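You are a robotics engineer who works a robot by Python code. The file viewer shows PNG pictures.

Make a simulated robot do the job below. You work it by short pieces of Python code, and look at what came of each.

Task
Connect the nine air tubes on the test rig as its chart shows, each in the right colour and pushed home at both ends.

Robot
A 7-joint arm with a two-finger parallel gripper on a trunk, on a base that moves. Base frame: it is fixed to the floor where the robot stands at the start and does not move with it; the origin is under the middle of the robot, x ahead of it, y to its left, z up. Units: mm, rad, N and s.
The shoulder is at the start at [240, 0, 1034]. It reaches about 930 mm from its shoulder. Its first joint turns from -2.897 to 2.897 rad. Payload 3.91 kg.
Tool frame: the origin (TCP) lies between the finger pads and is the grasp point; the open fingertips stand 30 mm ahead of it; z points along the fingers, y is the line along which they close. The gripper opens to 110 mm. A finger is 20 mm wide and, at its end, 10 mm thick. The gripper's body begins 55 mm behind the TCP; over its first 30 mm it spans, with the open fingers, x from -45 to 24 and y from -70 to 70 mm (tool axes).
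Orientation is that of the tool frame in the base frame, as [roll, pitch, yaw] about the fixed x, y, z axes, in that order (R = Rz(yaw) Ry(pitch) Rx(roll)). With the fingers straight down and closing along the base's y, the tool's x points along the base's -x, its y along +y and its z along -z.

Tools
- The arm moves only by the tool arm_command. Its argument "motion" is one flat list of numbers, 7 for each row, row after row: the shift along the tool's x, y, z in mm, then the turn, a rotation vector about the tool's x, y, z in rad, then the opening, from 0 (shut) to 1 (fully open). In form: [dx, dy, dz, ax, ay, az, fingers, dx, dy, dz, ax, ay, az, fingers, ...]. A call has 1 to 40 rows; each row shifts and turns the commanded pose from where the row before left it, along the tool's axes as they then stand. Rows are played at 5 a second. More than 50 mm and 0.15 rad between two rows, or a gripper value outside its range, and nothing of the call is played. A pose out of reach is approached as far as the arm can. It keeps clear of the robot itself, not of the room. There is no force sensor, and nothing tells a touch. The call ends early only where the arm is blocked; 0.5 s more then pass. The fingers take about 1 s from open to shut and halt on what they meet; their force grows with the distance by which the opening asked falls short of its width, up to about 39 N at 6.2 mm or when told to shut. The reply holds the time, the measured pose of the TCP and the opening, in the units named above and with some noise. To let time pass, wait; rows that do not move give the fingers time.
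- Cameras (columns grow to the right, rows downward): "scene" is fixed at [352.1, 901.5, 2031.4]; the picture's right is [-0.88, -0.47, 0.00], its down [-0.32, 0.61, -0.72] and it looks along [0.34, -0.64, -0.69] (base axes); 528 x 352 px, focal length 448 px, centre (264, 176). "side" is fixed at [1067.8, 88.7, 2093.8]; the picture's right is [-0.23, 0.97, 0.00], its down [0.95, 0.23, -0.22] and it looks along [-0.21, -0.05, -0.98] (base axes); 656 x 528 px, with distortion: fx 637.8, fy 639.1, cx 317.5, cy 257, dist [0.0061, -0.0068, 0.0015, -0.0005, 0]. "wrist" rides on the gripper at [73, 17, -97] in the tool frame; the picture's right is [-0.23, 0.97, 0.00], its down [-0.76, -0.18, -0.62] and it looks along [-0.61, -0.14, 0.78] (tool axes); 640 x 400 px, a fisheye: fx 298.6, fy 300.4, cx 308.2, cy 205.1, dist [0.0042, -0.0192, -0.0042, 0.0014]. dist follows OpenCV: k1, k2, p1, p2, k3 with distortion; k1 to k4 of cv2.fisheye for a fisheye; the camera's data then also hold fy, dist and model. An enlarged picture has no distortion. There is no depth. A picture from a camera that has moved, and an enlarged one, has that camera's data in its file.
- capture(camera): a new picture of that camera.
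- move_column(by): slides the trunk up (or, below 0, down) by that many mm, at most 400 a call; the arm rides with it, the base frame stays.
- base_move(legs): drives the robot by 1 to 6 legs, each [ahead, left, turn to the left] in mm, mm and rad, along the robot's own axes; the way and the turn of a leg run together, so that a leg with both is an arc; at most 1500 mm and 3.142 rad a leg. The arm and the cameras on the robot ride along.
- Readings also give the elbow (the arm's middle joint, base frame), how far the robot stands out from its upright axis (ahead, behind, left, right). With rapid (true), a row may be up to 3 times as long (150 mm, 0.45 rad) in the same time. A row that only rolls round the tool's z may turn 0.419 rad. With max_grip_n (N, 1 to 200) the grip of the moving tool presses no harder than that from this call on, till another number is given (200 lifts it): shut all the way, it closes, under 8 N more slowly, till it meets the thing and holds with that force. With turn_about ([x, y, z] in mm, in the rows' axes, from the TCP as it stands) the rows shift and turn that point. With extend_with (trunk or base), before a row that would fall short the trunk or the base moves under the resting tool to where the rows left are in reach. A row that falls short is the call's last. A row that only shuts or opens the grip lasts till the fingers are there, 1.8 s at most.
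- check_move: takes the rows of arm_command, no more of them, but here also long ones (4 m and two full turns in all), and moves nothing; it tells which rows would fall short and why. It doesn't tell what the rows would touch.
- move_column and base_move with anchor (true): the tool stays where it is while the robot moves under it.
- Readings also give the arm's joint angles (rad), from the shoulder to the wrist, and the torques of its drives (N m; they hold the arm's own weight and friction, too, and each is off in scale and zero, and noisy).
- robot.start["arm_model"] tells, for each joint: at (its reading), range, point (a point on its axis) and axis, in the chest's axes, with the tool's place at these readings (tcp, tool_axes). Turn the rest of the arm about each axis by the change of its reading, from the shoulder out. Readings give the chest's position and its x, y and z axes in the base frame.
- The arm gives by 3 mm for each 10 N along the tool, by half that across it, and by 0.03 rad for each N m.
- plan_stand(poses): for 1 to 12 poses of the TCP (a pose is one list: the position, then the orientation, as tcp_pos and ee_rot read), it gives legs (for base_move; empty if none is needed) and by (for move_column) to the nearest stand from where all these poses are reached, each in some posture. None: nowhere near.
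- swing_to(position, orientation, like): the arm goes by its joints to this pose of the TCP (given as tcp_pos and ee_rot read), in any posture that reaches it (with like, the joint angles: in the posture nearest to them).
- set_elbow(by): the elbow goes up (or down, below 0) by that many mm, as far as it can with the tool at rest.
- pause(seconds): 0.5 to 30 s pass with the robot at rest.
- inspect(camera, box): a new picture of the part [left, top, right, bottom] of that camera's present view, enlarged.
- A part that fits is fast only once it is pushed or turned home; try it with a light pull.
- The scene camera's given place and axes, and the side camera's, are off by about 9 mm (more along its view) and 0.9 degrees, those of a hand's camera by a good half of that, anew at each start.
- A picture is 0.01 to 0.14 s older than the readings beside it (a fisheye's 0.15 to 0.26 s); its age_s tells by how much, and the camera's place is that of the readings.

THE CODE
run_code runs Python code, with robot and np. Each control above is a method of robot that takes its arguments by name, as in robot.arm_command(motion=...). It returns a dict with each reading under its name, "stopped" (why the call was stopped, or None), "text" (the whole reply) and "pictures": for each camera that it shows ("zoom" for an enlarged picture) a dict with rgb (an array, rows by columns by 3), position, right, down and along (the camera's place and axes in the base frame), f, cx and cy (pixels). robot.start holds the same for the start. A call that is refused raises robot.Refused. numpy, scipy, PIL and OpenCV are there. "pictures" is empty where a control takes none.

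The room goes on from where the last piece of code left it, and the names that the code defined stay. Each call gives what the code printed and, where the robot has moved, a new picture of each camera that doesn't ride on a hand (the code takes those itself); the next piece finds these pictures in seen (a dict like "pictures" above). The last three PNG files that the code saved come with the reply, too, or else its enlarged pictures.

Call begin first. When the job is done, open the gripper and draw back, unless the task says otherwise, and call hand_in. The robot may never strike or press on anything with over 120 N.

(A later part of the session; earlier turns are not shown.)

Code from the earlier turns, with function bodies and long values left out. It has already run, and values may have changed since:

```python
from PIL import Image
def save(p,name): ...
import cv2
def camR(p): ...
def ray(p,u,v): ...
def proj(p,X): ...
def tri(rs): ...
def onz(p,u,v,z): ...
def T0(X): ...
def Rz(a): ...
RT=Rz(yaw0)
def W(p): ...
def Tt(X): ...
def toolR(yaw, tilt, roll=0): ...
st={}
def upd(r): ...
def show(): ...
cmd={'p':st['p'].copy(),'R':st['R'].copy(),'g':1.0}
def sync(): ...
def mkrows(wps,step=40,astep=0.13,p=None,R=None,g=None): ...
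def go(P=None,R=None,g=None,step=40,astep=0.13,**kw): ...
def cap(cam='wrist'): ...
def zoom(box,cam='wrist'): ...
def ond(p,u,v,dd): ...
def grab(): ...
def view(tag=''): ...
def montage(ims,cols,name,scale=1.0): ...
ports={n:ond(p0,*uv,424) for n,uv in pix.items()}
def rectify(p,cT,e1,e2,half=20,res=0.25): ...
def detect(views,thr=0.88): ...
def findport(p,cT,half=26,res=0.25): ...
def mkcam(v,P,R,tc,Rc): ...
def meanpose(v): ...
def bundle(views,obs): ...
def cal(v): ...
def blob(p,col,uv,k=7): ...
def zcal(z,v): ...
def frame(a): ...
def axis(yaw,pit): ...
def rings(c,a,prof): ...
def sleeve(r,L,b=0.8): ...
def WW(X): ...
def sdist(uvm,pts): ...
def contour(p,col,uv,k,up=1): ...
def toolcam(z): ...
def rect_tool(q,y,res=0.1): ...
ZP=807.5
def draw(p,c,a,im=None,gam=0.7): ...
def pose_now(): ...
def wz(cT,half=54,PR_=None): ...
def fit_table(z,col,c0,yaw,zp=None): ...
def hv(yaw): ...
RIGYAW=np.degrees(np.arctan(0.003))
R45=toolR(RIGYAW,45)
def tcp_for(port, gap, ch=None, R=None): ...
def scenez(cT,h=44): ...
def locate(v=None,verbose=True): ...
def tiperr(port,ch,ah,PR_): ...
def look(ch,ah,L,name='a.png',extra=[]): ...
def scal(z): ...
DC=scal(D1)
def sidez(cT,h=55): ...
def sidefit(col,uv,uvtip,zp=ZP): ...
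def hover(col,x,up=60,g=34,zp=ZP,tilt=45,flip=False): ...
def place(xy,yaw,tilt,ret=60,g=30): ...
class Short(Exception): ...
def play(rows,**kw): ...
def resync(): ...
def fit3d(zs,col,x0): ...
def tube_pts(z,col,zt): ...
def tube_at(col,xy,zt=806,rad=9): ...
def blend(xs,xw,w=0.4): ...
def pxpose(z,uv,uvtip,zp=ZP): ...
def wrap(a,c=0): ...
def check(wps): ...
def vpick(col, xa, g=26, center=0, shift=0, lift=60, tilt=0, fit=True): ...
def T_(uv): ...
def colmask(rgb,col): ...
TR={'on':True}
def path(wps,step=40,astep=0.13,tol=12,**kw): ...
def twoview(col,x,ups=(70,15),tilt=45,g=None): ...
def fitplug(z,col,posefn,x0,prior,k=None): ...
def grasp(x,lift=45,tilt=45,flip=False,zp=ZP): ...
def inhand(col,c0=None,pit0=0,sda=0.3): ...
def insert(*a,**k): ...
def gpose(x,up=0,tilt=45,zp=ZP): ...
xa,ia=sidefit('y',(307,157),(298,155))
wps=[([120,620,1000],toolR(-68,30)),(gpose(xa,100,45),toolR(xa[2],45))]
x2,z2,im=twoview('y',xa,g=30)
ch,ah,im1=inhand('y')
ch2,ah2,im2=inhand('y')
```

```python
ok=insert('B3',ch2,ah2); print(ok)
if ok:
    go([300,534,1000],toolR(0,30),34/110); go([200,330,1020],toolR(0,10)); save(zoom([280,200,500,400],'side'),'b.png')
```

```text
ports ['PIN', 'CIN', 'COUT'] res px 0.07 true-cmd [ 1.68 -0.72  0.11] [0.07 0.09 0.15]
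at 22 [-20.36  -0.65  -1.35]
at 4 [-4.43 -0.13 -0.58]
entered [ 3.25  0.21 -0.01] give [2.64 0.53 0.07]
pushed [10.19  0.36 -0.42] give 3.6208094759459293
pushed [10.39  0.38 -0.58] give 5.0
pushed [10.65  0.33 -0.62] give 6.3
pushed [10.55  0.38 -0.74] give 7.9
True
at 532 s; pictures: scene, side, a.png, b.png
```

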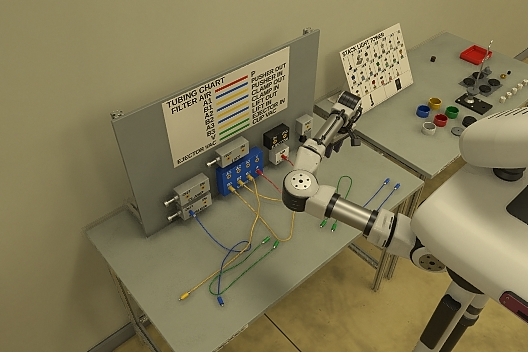

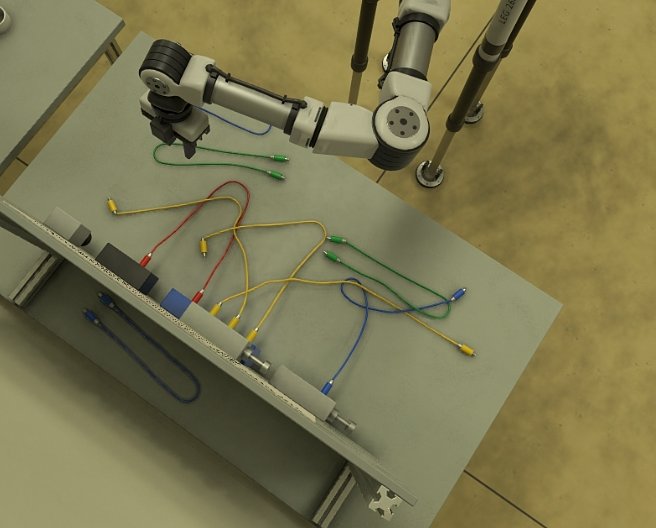

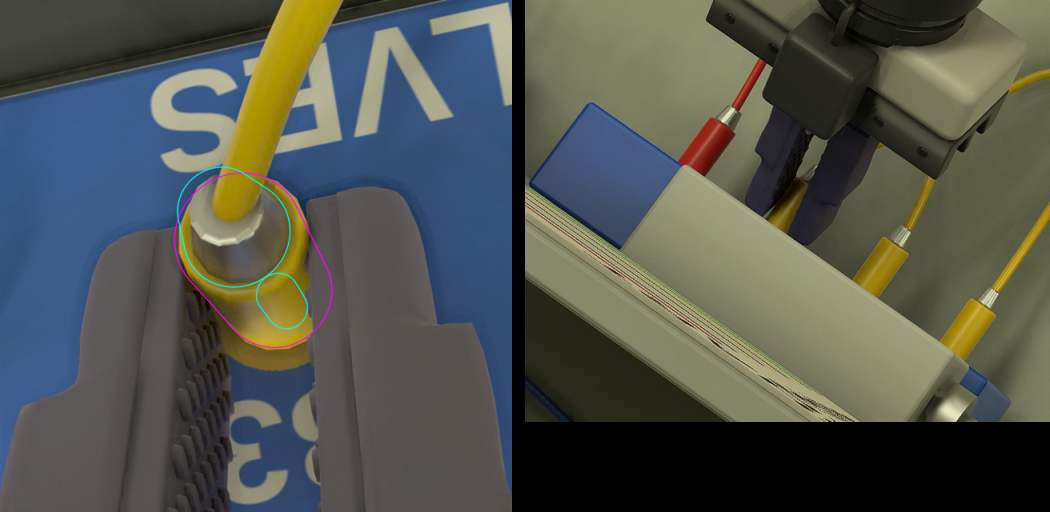

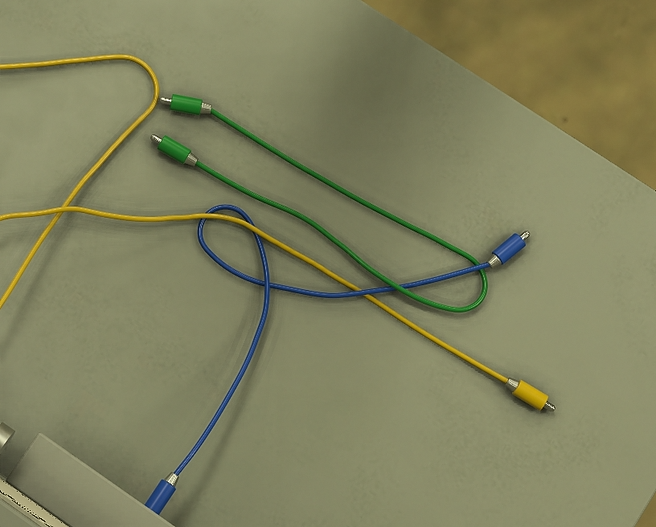

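```python
xa,ia=sidefit('g',(331,257),(323,251))
yw,im=vpick('g',xa,center=-90,lift=60,g=24); print(yw)
path([([190,760,1000],toolR(yw+60,0),None,18),([190,930,1080],toolR(yw+130,0),None,18),([130,1060,1050],toolR(yw+170,0),None,15)]); upd(robot.pause(seconds=0.5)); show()
save(zoom([320,220,560,420],'side'),'a.png'); save(zoom([140,200,320,340],'scene'),'b.png')
```

```text
side fit [181.27 654.81 -86.45] 0.65
wrist fit [178.98 654.64 -87.55] 0.54 diff [-2.3  -0.17 -1.11]
opening 11.6 z 830.1
-87.55106772230279
t 547.5 tcpT [ 129.62 1059.68 1051.5 ] z [-0.002, -0.002, -1.0] y [-0.992, 0.129, 0.002] open 11.5
   q [-1.258, 1.703, 1.407, 0.716, -1.534, -1.782, -0.902] elbowT [-151.75  849.87 1182.4 ] baseT [-534.09  517.18] 0.1 trunk [-645.0, 37.0]
at 548 s; pictures: scene, side, a.png, b.png
```

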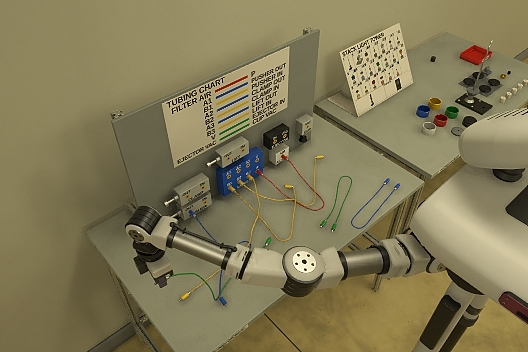

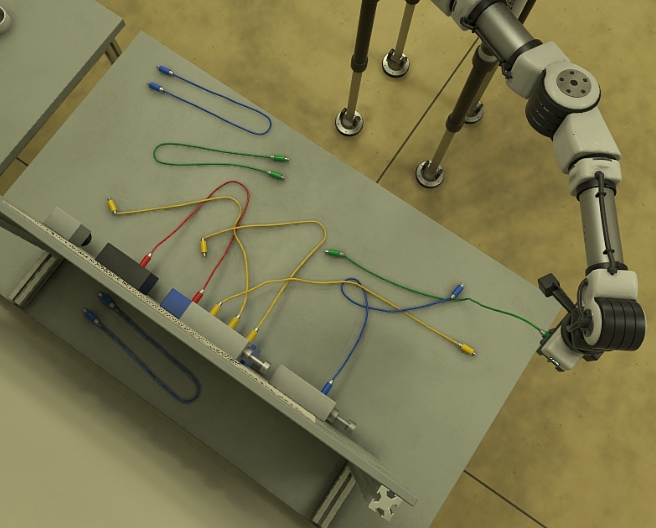

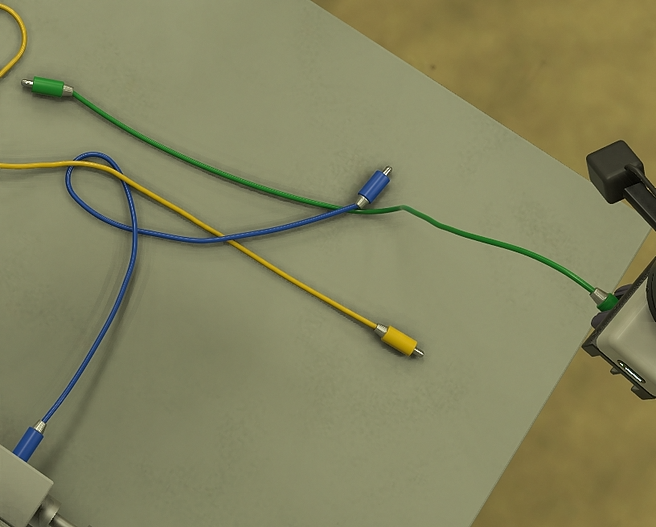

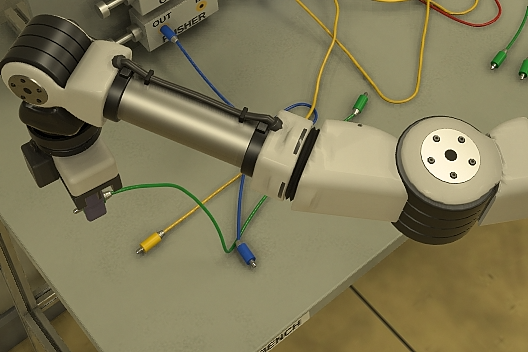

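```python
path([([30,1000,1090],toolR(yw+170,0),None,15),([-40,880,1130],toolR(yw+190,0),None,15)]); upd(robot.pause(seconds=0.7)); show()
save(zoom([300,180,560,420],'side'),'a.png'); save(zoom([160,200,340,350],'scene'),'b.png')
```

```text
t 552.6 tcpT [ -39.57  880.28 1131.5 ] z [-0.001, 0.001, -1.0] y [-0.977, -0.215, 0.001] open 11.5
   q [-1.943, 1.873, 1.243, 1.857, -1.96, -1.782, -1.792] elbowT [-390.13  851.07 1249.4 ] baseT [-534.09  517.18] 0.1 trunk [-645.0, 37.0]
at 553 s; pictures: scene, side, a.png, b.png
```

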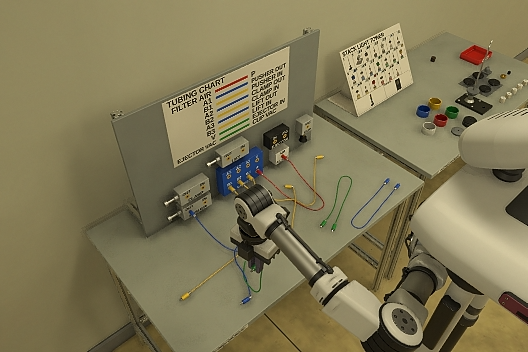

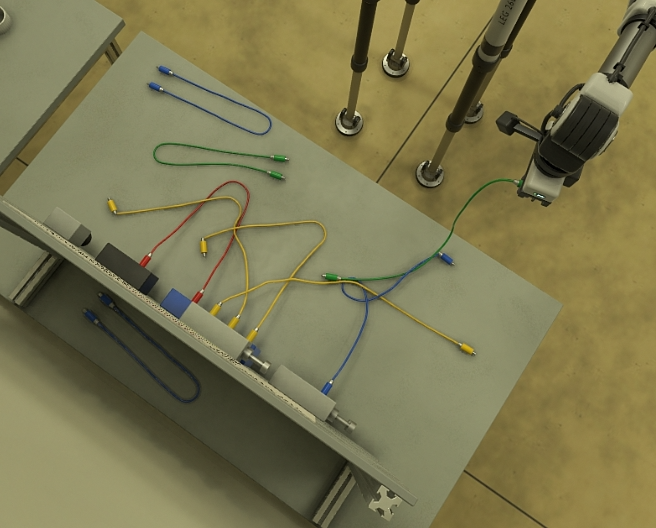

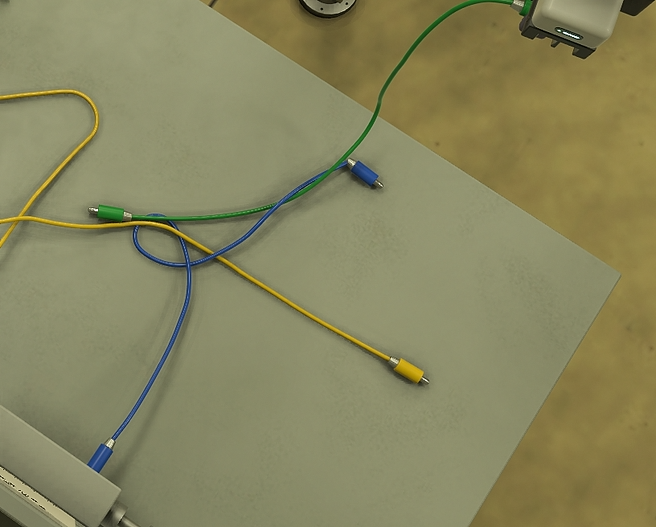

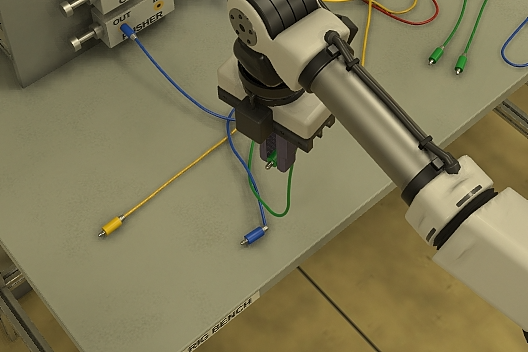

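```python
path([([40,980,1100],toolR(yw+170,0),None,15),([170,1040,1020],toolR(yw+160,0),None,15),([190,1050,900],toolR(yw+160,0),None,15)]); upd(robot.pause(seconds=0.5)); show()
save(zoom([300,200,560,420],'side'),'a.png'); save(zoom([140,200,320,340],'scene'),'b.png')
```

```text
t 559.2 tcpT [ 189.18 1049.26  900.6 ] z [-0.001, -0.005, -1.0] y [-0.954, 0.3, -0.001] open 11.5
   q [-1.04, 1.536, 1.564, 0.429, -1.553, -1.545, -0.653] elbowT [ -86.42  814.02 1114.2 ] baseT [-534.09  517.18] 0.1 trunk [-645.0, 37.0]
at 559 s; pictures: scene, side, a.png, b.png
```

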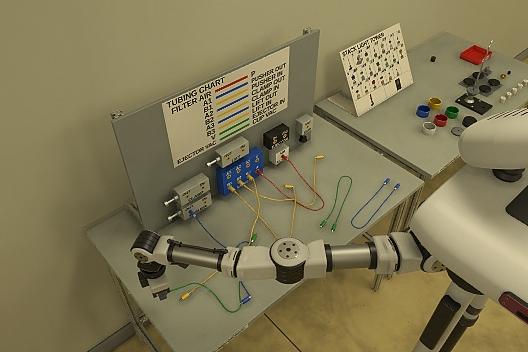

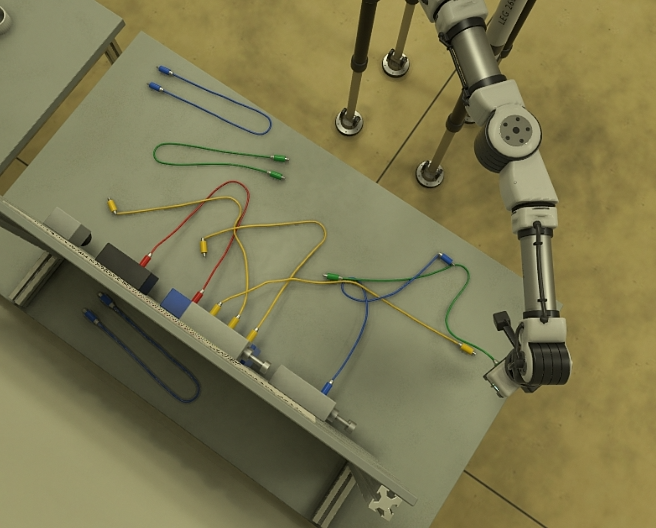

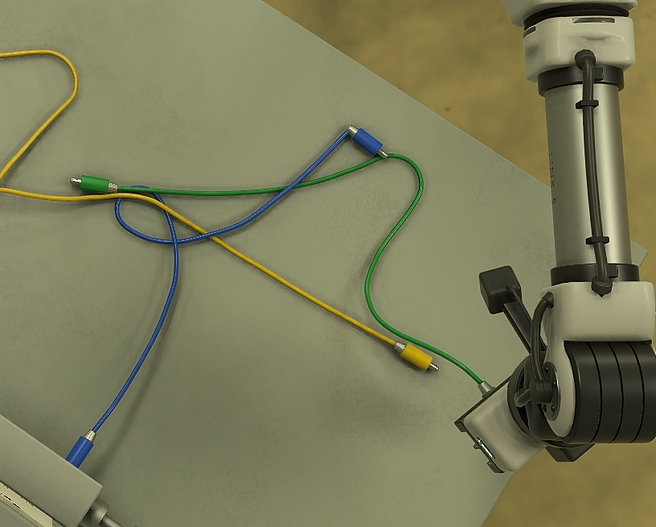

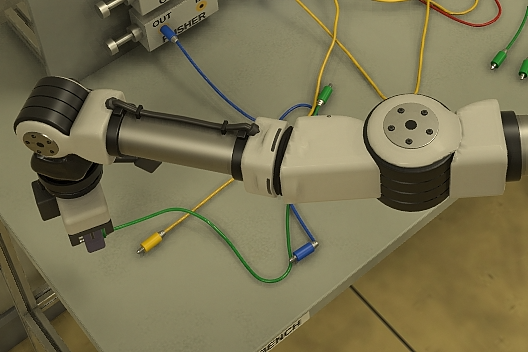

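```python
path([([270,1025,880],toolR(30,0),None,12)])
place((285,1010),20,0,g=24)
go([200,560,1020],toolR(0,0)); show()
save(zoom([300,200,560,440],'side'),'a.png')
```

```text
t: 559.9
tcp_pos: [948.2, 415.4, 897.2]
ee_rot: [3.139, -0.003, -2.383]
opening: 11.5
joint angles: [-0.909, 1.531, 1.559, 0.208, -1.55, -1.538, -0.422]
joint torques: [-1.04, 37.82, -2.94, 0.5, -0.09, 0.07, 0.24]
elbow: [622.5, 263.3, 1114.7]
out of reach, approached as far as the arm can: row 2 (row 2: the arm is stretched; short by 7.0 mm and 0.052 rad)
joints allow a turn about the tool's z of: [3.491, -2.618]
trunk travel left (down, up): [-645.0, 37.0]
robot x, y, heading: [71.4, 191.1, -0.368]
stands out: [802.0, 340.0, 572.0, 340.0]
chest position: [200.3, 144.2, 1130.0]
chest axes: [[0.9339, -0.3574, 0.0002], [0.3574, 0.9339, -0.0001], [-0.0001, 0.0002, 1.0]]
pose error [-67.24  17.72  17.2 ] 0.604
t 559.9 tcpT [ 202.76 1042.72  897.2 ] z [-0.004, -0.002, -1.0] y [-0.903, 0.429, 0.003] open 11.5
   q [-0.909, 1.531, 1.559, 0.208, -1.55, -1.538, -0.422] elbowT [ -46.16  783.38 1114.7 ] baseT [-534.12  517.27] 0.1 trunk [-645.0, 37.0]
Traceback (most recent call last):
  File "code89", line 2, in <module>
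    path([([270,1025,880],toolR(30,0),None,12)])
    ~~~~^^^^^^^^^^^^^^^^^^^^^^^^^^^^^^^^^^^^^^^^
  File "code76", line 13, in path
    print('pose error',(st['p']-p)@RT,round(ea,3)); sync(); show(); raise Short()
                                                                    ^^^^^^^^^^^^^
Short
at 560 s; pictures: scene, side
```

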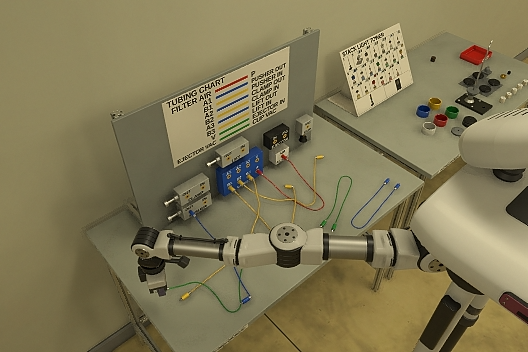

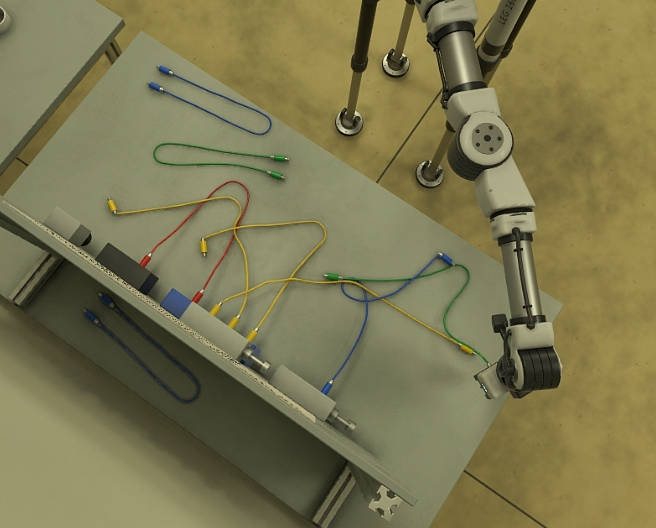

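```python
cmd['p']=cmd['p']-[0,0,1.1]
path([([215,1000,890],toolR(45,0),None,12),([275,915,880],toolR(-10,0),None,12)])
place((275,912),-10,0,g=24)
go([200,560,1020],toolR(0,0)); show()
save(zoom([300,200,560,440],'side'),'a.png')
```

```text
t 569.0 tcpT [ 199.68  560.23 1022.7 ] z [0.006, 0.006, -1.0] y [0.001, 1.0, 0.006] open 23.5
   q [-0.983, 1.719, 1.443, 1.791, -1.737, -1.662, -0.82] elbowT [ -69.49  795.48 1189.  ] baseT [-534.09  517.18] 0.1 trunk [-646.0, 37.0]
at 569 s; pictures: scene, side, a.png
```

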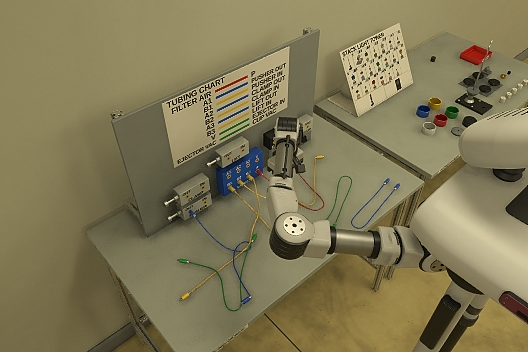

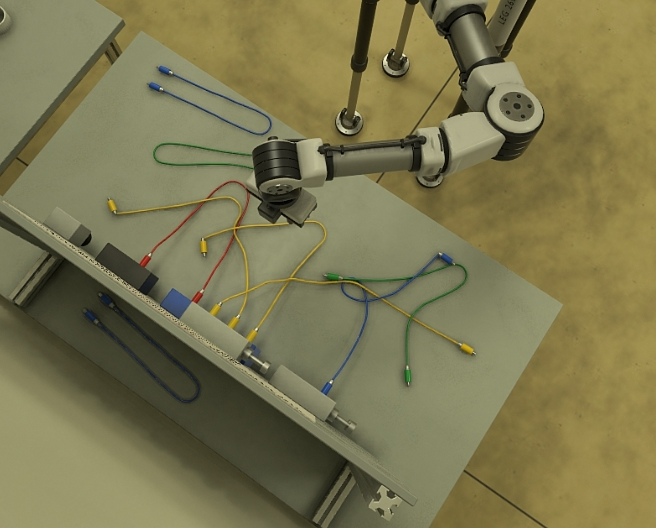

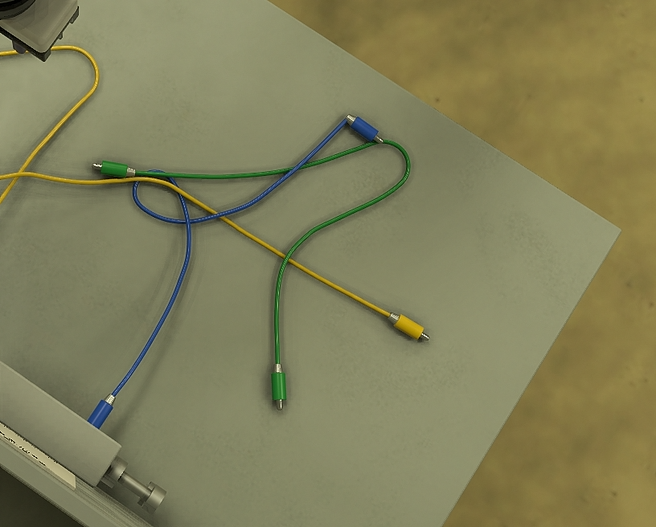

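```python
PC={'AIR':'r','P':'r','B1':'y','B2':'y','B3':'y','PIN':'y','CIN':'y','LIN':'y','A1':'b','A2':'b','A3':'b','POUT':'b','COUT':'b','LOUT':'b','V':'g','EIN':'g','EVAC':'g','CUP':'g'}
def seatview(pl,name='a.png'):
    ims=[]
    for n in pl:
        c=ports[n]-12*hv(RIGYAW); z=sidez(c,55)
        im=rectify(z,c-[3,0,0],[0,-1,0],[1,0,0],24,0.1)   # rows: toward the panel
        m=colmask(im,PC[n])[:,190:290].astype(np.uint8); 
        full=colmask(im,PC[n]).astype(np.uint8); full=cv2.morphologyEx(full,cv2.MORPH_OPEN,np.ones((5,85),np.uint8))
        rows=np.nonzero(full[:,200:280].any(1))[0]; rear=(c[0]-3+(rows.min()-240)*0.1-ports[n][0]) if len(rows) else np.nan
        print(n,'sleeve rear from face',round(rear,2))
        im=np.ascontiguousarray(im); cv2.line(im,(0,390),(480,390),(255,0,255),1); cv2.line(im,(0,150),(480,150),(255,0,255),1); cv2.putText(im,n,(10,40),0,1.2,(255,255,255),2); ims.append(im[:,90:390])
    montage(ims,6,name,0.8)
go([150,830,1020],toolR(40,10))
seatview(['POUT','B1','B2','B3','P','AIR'])
```

```text
POUT sleeve rear from face -24.4
B1 sleeve rear from face -24.7
B2 sleeve rear from face -24.6
B3 sleeve rear from face -24.6
P sleeve rear from face -24.3
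AIR sleeve rear from face -24.2
at 571 s; pictures: scene, side, a.png
```

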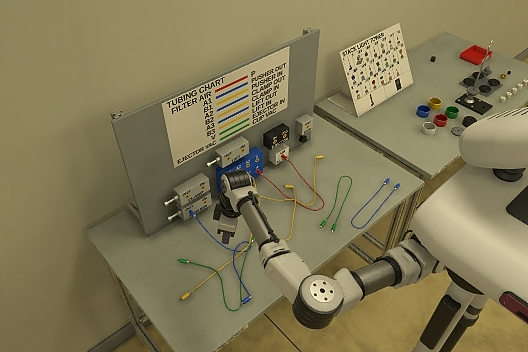

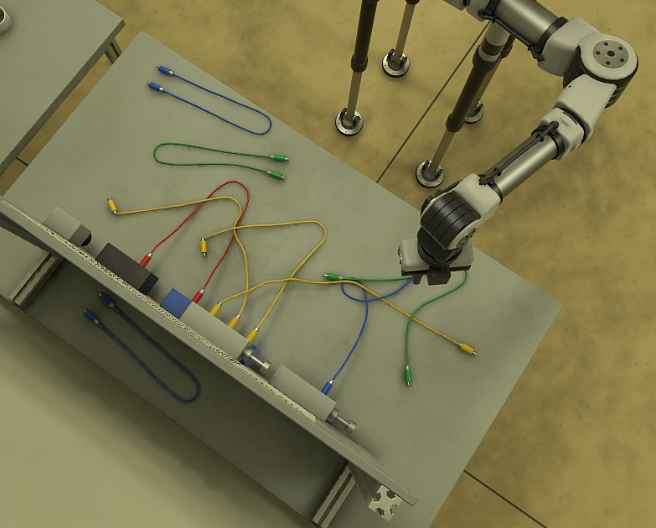

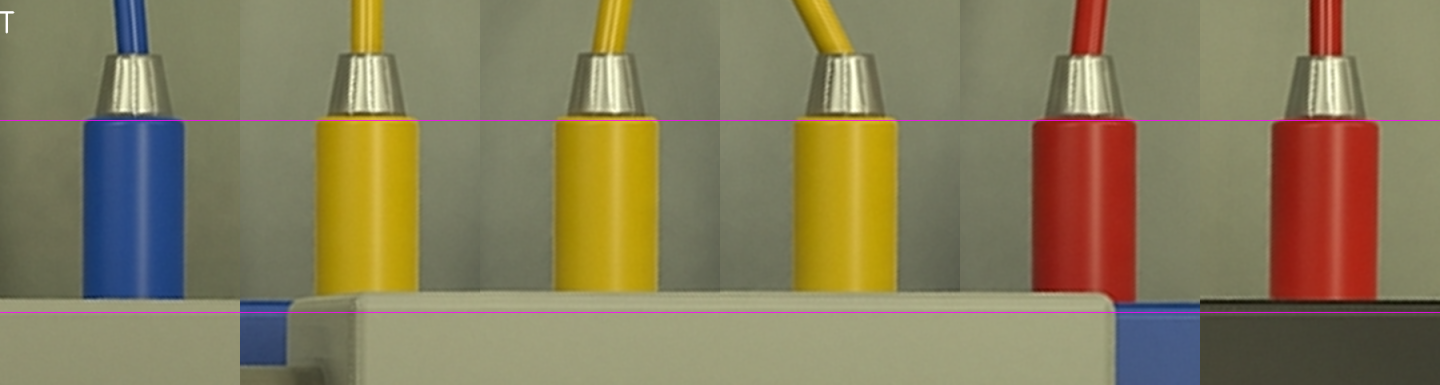

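```python
go([200,600,1020],toolR(0,0))
xa,ia=sidefit('b',(447,259),(455,265))
yw,im=vpick('b',xa,center=40,lift=40,g=21,shift=-3); print(yw)
path([([70,790,870],toolR(-30,0),None,12),([75,750,865],toolR(-90,0),None,12)])
place((75,745),-90,0,g=24)
go([200,560,1020],toolR(0,0)); show()
save(zoom([300,190,500,400],'side'),'a.png'); montage([ia,im],2,'b.png',0.7)
```

```text
side fit [ 49.79 851.23  88.12] 0.76
wrist fit [ 46.98 855.58  87.58] 0.8 diff [-2.81  4.35 -0.53]
opening 11.5 z 832.4
87.58394691610073
t 593.4 tcpT [ 199.4   560.12 1021.2 ] z [-0.002, -0.003, -1.0] y [-0.0, 1.0, -0.003] open 23.6
   q [-0.99, 1.775, 1.506, 1.789, -1.785, -1.588, -0.805] elbowT [ -73.7   796.64 1210.5 ] baseT [-534.09  517.18] 0.1 trunk [-650.0, 32.0]
at 593 s; pictures: scene, side, a.png, b.png
```

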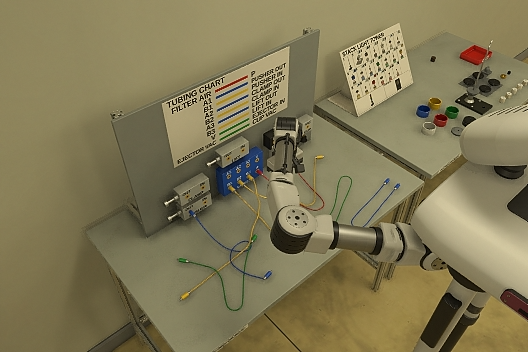

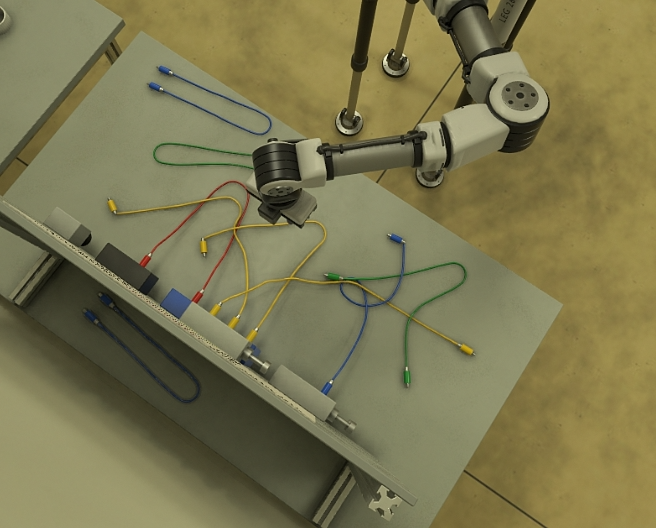

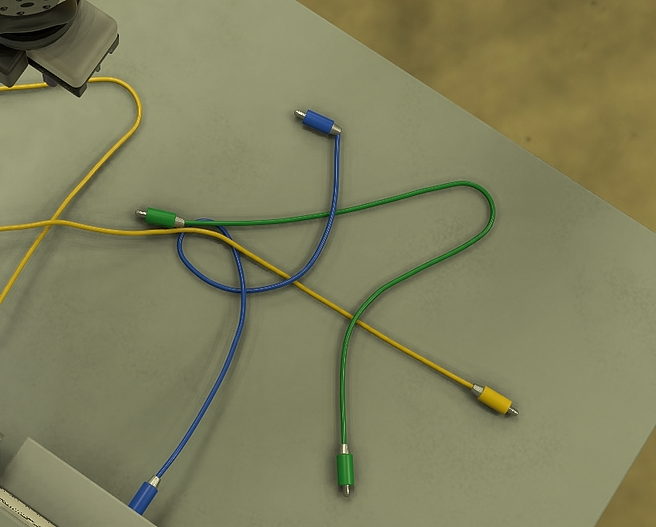

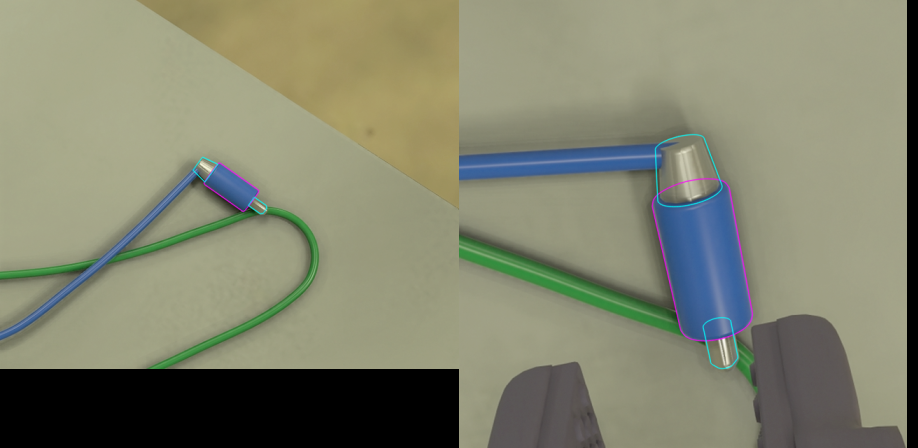

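```python
def pick45(col,uv,uvtip,g=30,via=None,yawc=0):
    xa,ia=sidefit(col,uv,uvtip); xa[2]=wrap(xa[2],yawc)
    wps=(via or [])+[(gpose(xa,130,45),toolR(xa[2],45),g/110)]
    t=check(wps+[(gpose(xa,0,45),None)])
    if 'every row' not in t: print(t); raise Short()
    path(wps)
    x2,z2,im=twoview(col,xa,g=g); print('plug',x2,z2)
    if np.linalg.norm((x2-xa)[:2])>8 or abs(x2[2]-xa[2])>8:
        Image.fromarray(im).save('a.png'); Image.fromarray(ia).save('b.png'); print('estimates disagree'); raise Short()
    grasp(x2,zp=z2,lift=50)
    if not 10.3<st['r']['opening']<12.6: Image.fromarray(im).save('a.png'); save(cap(),'b.png'); raise Short()
    ch,ah,im1=inhand(col); return ch,ah,im1
ch,ah,im1=pick45('b',(396,238),(388,234))
path([([130,780,990],toolR(-70,45),None,18),([250,810,1060],toolR(-50,45),None,18),([320,730,1020],toolR(-30,45),None,18),([325,622,950],R45,None,15)]); upd(robot.pause(seconds=0.7)); show()
P,R=pose_now(); cT=Tt(P+R@ch); im2=draw(wz(cT),cT,RT.T@R@ah)
montage([im1,im2,sidez(cT,40)['rgb']],3,'a.png',0.8)
```

```text
side fit [ 73.36 742.74 -81.35] 0.71
  view 70 [ 69.34 743.33 -80.4 ] 0.67 z read-cmd 1.4
  view 15 [ 69.84 741.36 -80.51] 0.66 z read-cmd 0.6
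  tri [ 69.56 745.29 809.04] [0.2, 0.2]
plug [ 69.8  744.32 -80.45] 808.6585487262015
opening 11.6 z 830.5
in hand [ 0.09 -0.89 -1.13  0.34  0.39] n 238 175 tip shift fwd/left/up [ 0.08  0.47 -0.49]
t 612.4 tcpT [325.94 620.21 949.1 ] z [0.709, -0.0, -0.705] y [-0.003, 1.0, -0.003] open 11.6
   q [-1.133, 1.415, 1.56, 1.852, -0.862, -1.049, -0.855] elbowT [-113.86  827.86 1082.3 ] baseT [-534.09  517.18] 0.1 trunk [-650.0, 32.0]
at 612 s; pictures: scene, side, a.png
```

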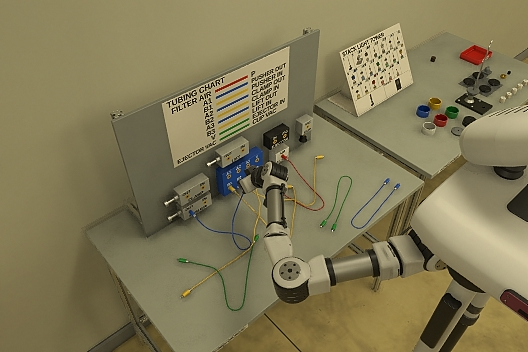

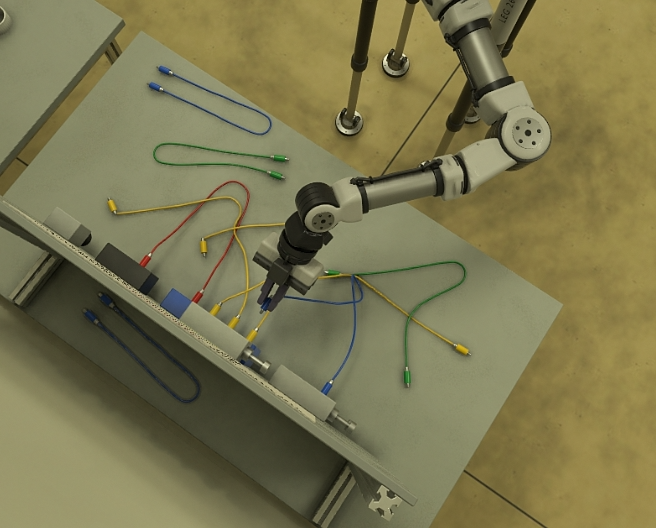

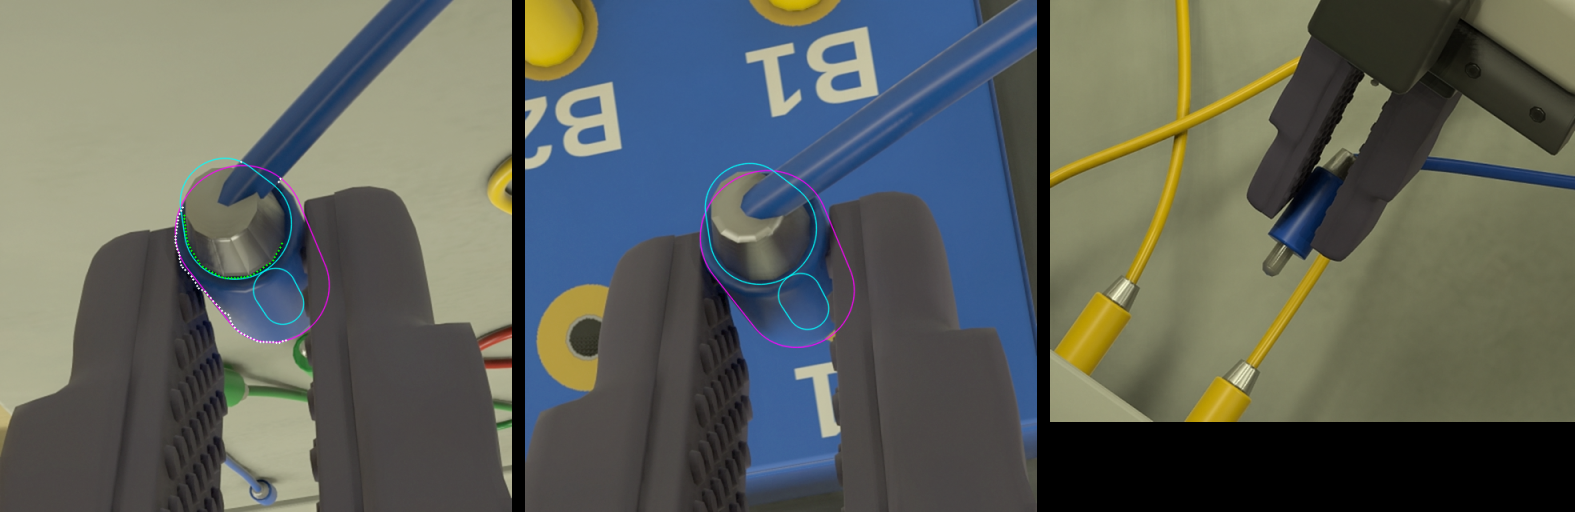

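```python
ok=insert('A1',ch,ah); print(ok)
if ok:
    go([300,622,1020],toolR(0,30),34/110); go([200,330,1020],toolR(0,10)); save(zoom([240,200,500,410],'side'),'b.png')
```

```text
ports ['V', 'A3', 'EIN', 'PIN', 'CIN', 'COUT', 'EVAC'] res px 0.06 true-cmd [ 1.52 -1.16  1.53] [ 0.08 -0.06 -0.02]
at 22 [-20.45  -1.2    0.17]
at 4 [-4.71  0.72  0.38]
entered [3.13 0.48 0.3 ] give [ 2.72  0.27 -2.34]
pushed [8.74 0.51 0.21] give 4.946016020566104
pushed [8.75 0.51 0.19] give 6.5
pushed [ 8.83  0.55 -0.03] give 7.8
True
at 627 s; pictures: scene, side, a.png, b.png
```

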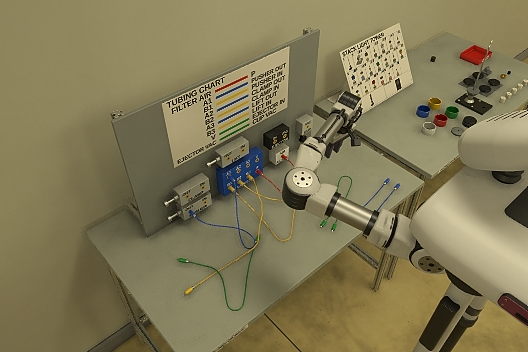

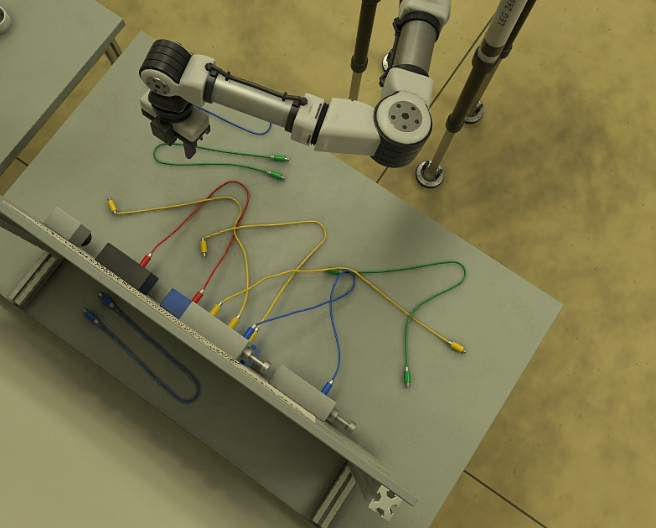

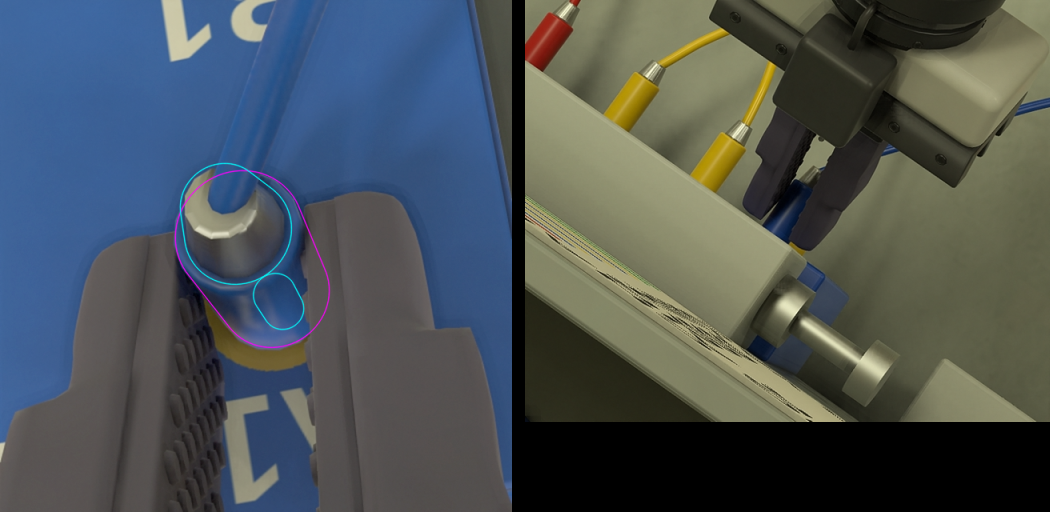

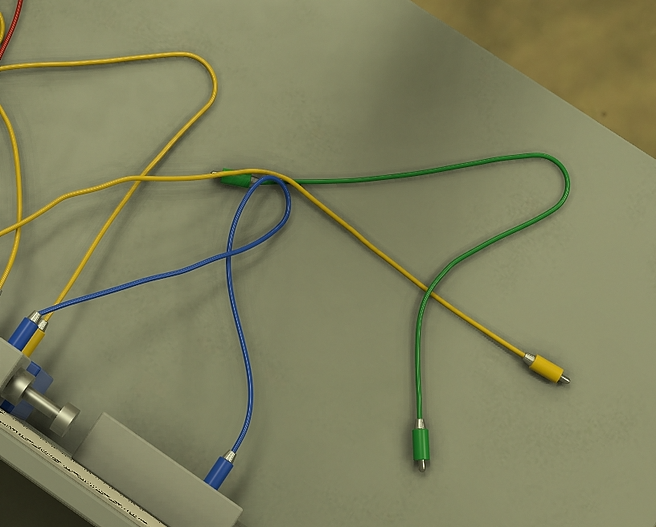

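```python
seatview(['A1','POUT','B2'],'c.png')
save(zoom([300,230,410,318],'side'),'a.png'); save(zoom([205,205,293,264],'scene'),'b.png')
```

```text
A1 sleeve rear from face -24.3
POUT sleeve rear from face -24.4
B2 sleeve rear from face -24.6
at 627 s; pictures: c.png, a.png, b.png
```

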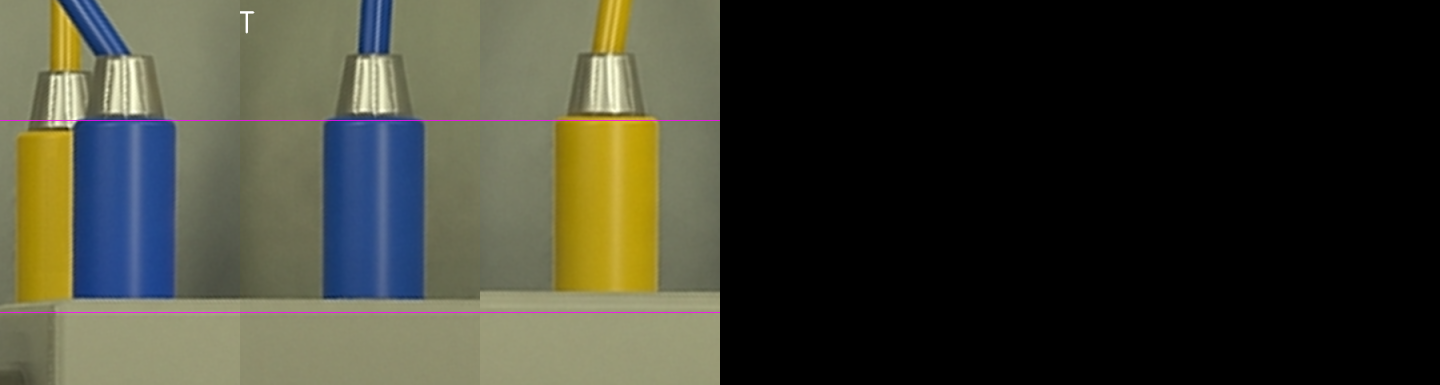

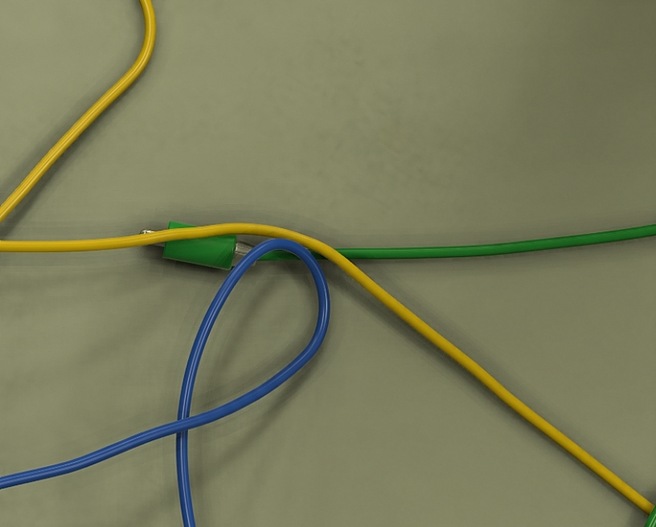

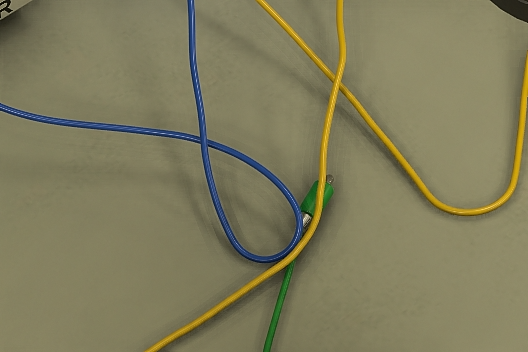

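```python
c=Tt(onz(DC,378,272,803)); xt=tube_at('g',c,803); print(xt)
go(gpose(xt,150,0),toolR(xt[2],0),20/110); TR['on']=False
go(gpose(xt,30,0)); TR['on']=True
grasp(xt,lift=8,tilt=0,zp=ZP-0.7)
path([([85,775,842],toolR(-55,0),None,6),([45,820,850],toolR(-80,0),None,6)]); upd(robot.pause(seconds=0.5)); show()
save(zoom([300,200,500,400],'side'),'a.png'); save(cap(),'b.png')
```

```text
[152.38 750.59 -52.38]
opening 2.9 z 830.1
t 640.3 tcpT [ 45.82 820.02 851.6 ] z [-0.001, 0.005, -1.0] y [0.984, 0.176, -0.001] open 2.9
   q [-1.707, 1.433, 1.688, 1.957, -1.396, -1.517, 1.133] elbowT [-311.13  878.3  1083.8 ] baseT [-534.09  517.18] 0.1 trunk [-654.0, 29.0]
at 640 s; pictures: scene, side, a.png, b.png
```

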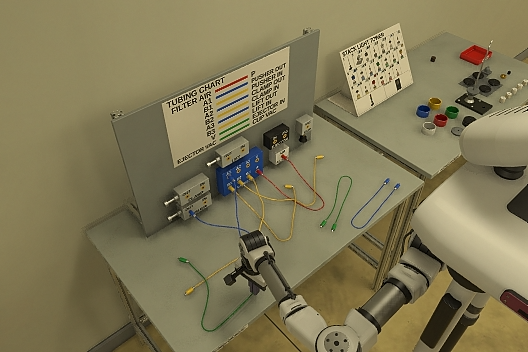

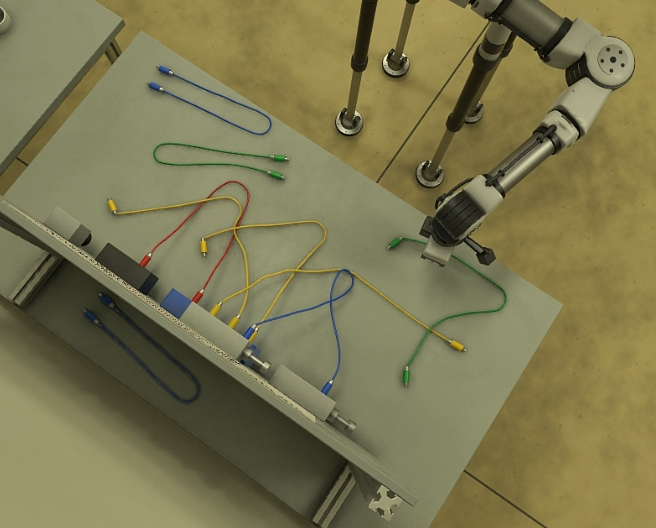

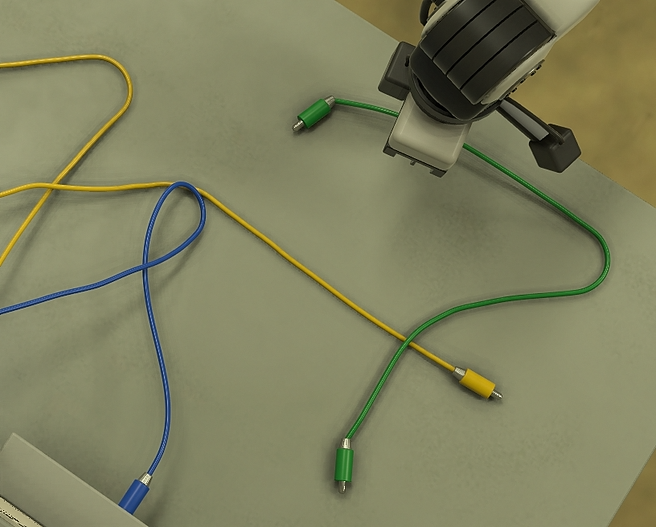

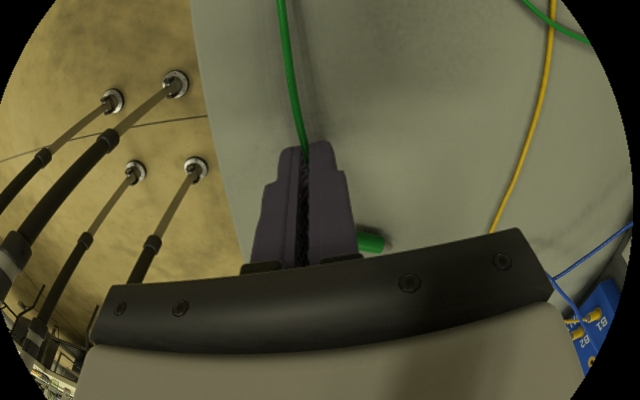

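```python
path([([62,820,833],None,None,6)]); go(g=20/110); go([62,820,930],step=20); go([150,750,1020],toolR(0,20))
ch,ah,im1=pick45('y',(204,247),(204,256),via=[([230,500,1020],toolR(20,40))])
path([([270,470,1000],toolR(20,45),None,18),([230,620,1040],toolR(0,45),None,18),([290,734,980],R45,None,18),([335,734,915],R45,None,15)]); upd(robot.pause(seconds=0.7)); show()
ch2,ah2,im2=inhand('y')
montage([im1,im2,sidez(Tt(cmd['p']+cmd['R']@ch),40)['rgb']],3,'a.png',0.8)
```

```text
side fit [315.49 424.66  41.63] 0.53
  view 70 [316.21 426.67  41.49] 0.63 z read-cmd 0.4
  view 15 [317.5  428.04  41.27] 0.62 z read-cmd -0.2
  tri [314.61 425.74 808.93] [0.2, 0.2]
plug [315.26 426.42  41.38] 808.5696757173487
opening 11.5 z 829.3
in hand [ 0.04 -0.88 -0.67  0.36  0.32] n 233 87 tip shift fwd/left/up [ 0.04  0.47 -0.65]
t 666.0 tcpT [334.22 734.38 916.  ] z [0.709, 0.004, -0.705] y [-0.006, 1.0, 0.0] open 11.5
   q [-1.258, 1.365, 1.574, 1.674, -0.986, -0.881, -0.55] elbowT [-156.12  846.47 1061.3 ] baseT [-534.09  517.18] 0.1 trunk [-651.0, 31.0]
in hand [ 0.03 -0.82 -0.81  0.41  0.19] n 247 113 tip shift fwd/left/up [ 0.03  0.48 -0.53]
at 666 s; pictures: scene, side, a.png
```

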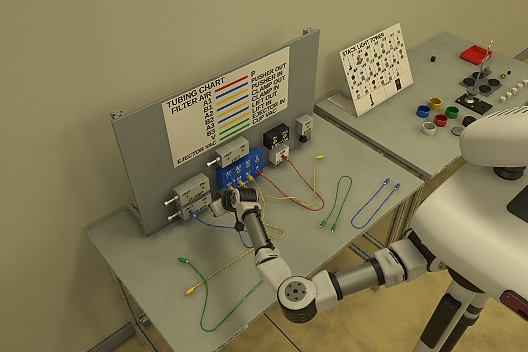

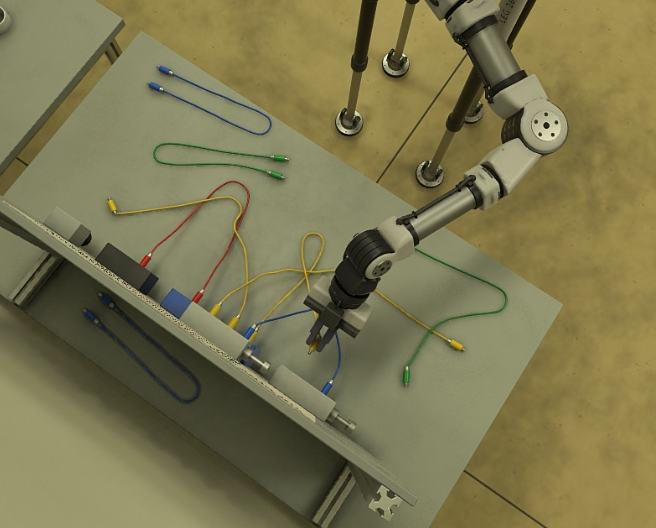

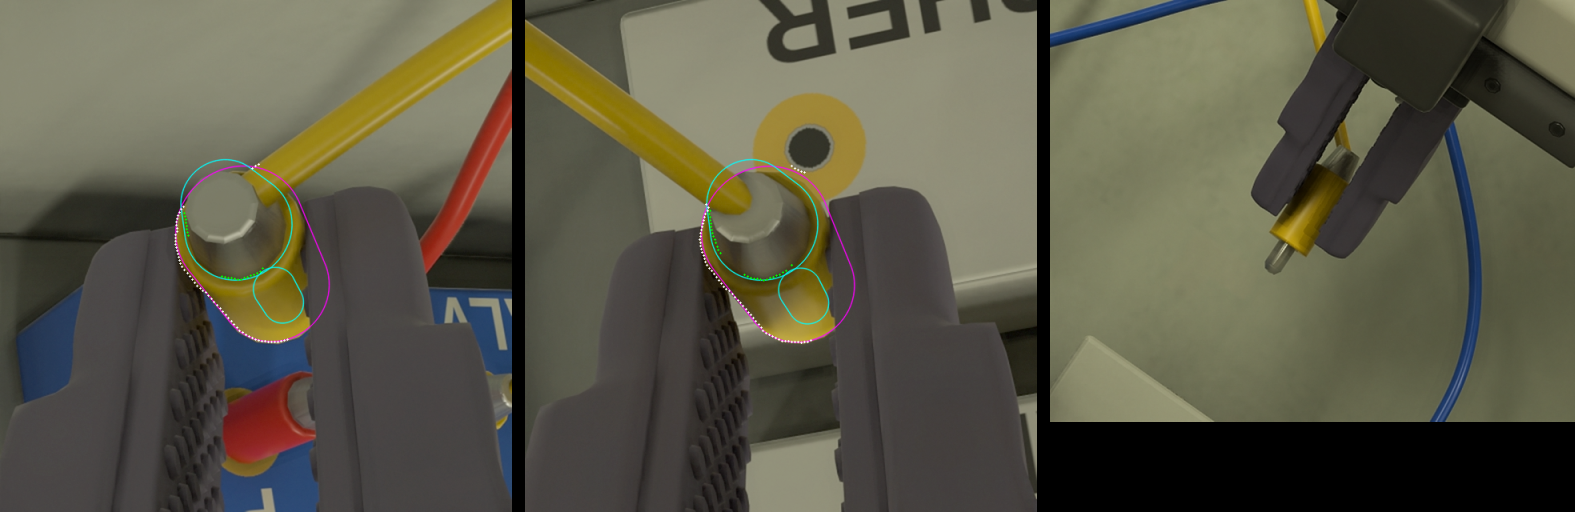

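```python
resync()
ok=insert('PIN',ch2,ah2); print(ok)
if ok:
    go([310,734,1000],toolR(0,30),34/110); go([180,850,1030],toolR(0,10)); seatview(['PIN','POUT','A1'],'c.png')
```

```text
ports ['V', 'A3', 'A2', 'EIN', 'PIN', 'COUT'] res px 0.12 true-cmd [-0.16  0.06  1.17] [ 0.05 -0.25  0.07]
  ports ['V', 'A3'] res px 0.02 true-cmd [ 0.02 -0.29  0.91] [-0.14  0.13  0.04]
at 22 [-22.03  -0.38  -0.59]
at 4 [-4.51  0.06 -0.01]
entered [ 3.98 -0.19  0.39] give [ 1.88  0.47 -1.52]
few ports ['A3']
pushed [ 9.66 -0.56  0.45] give 4.162410866215869
few ports ['A3']
pushed [ 9.95 -0.76  0.41] give 5.4
few ports ['A3']
pushed [10.4  -0.92  0.17] give 6.5
few ports ['A3']
pushed [11.26 -0.59 -0.15] give 7.2
True
PIN sleeve rear from face -24.4
POUT sleeve rear from face -24.4
A1 sleeve rear from face -24.3
at 682 s; pictures: scene, side, a.png, c.png
```

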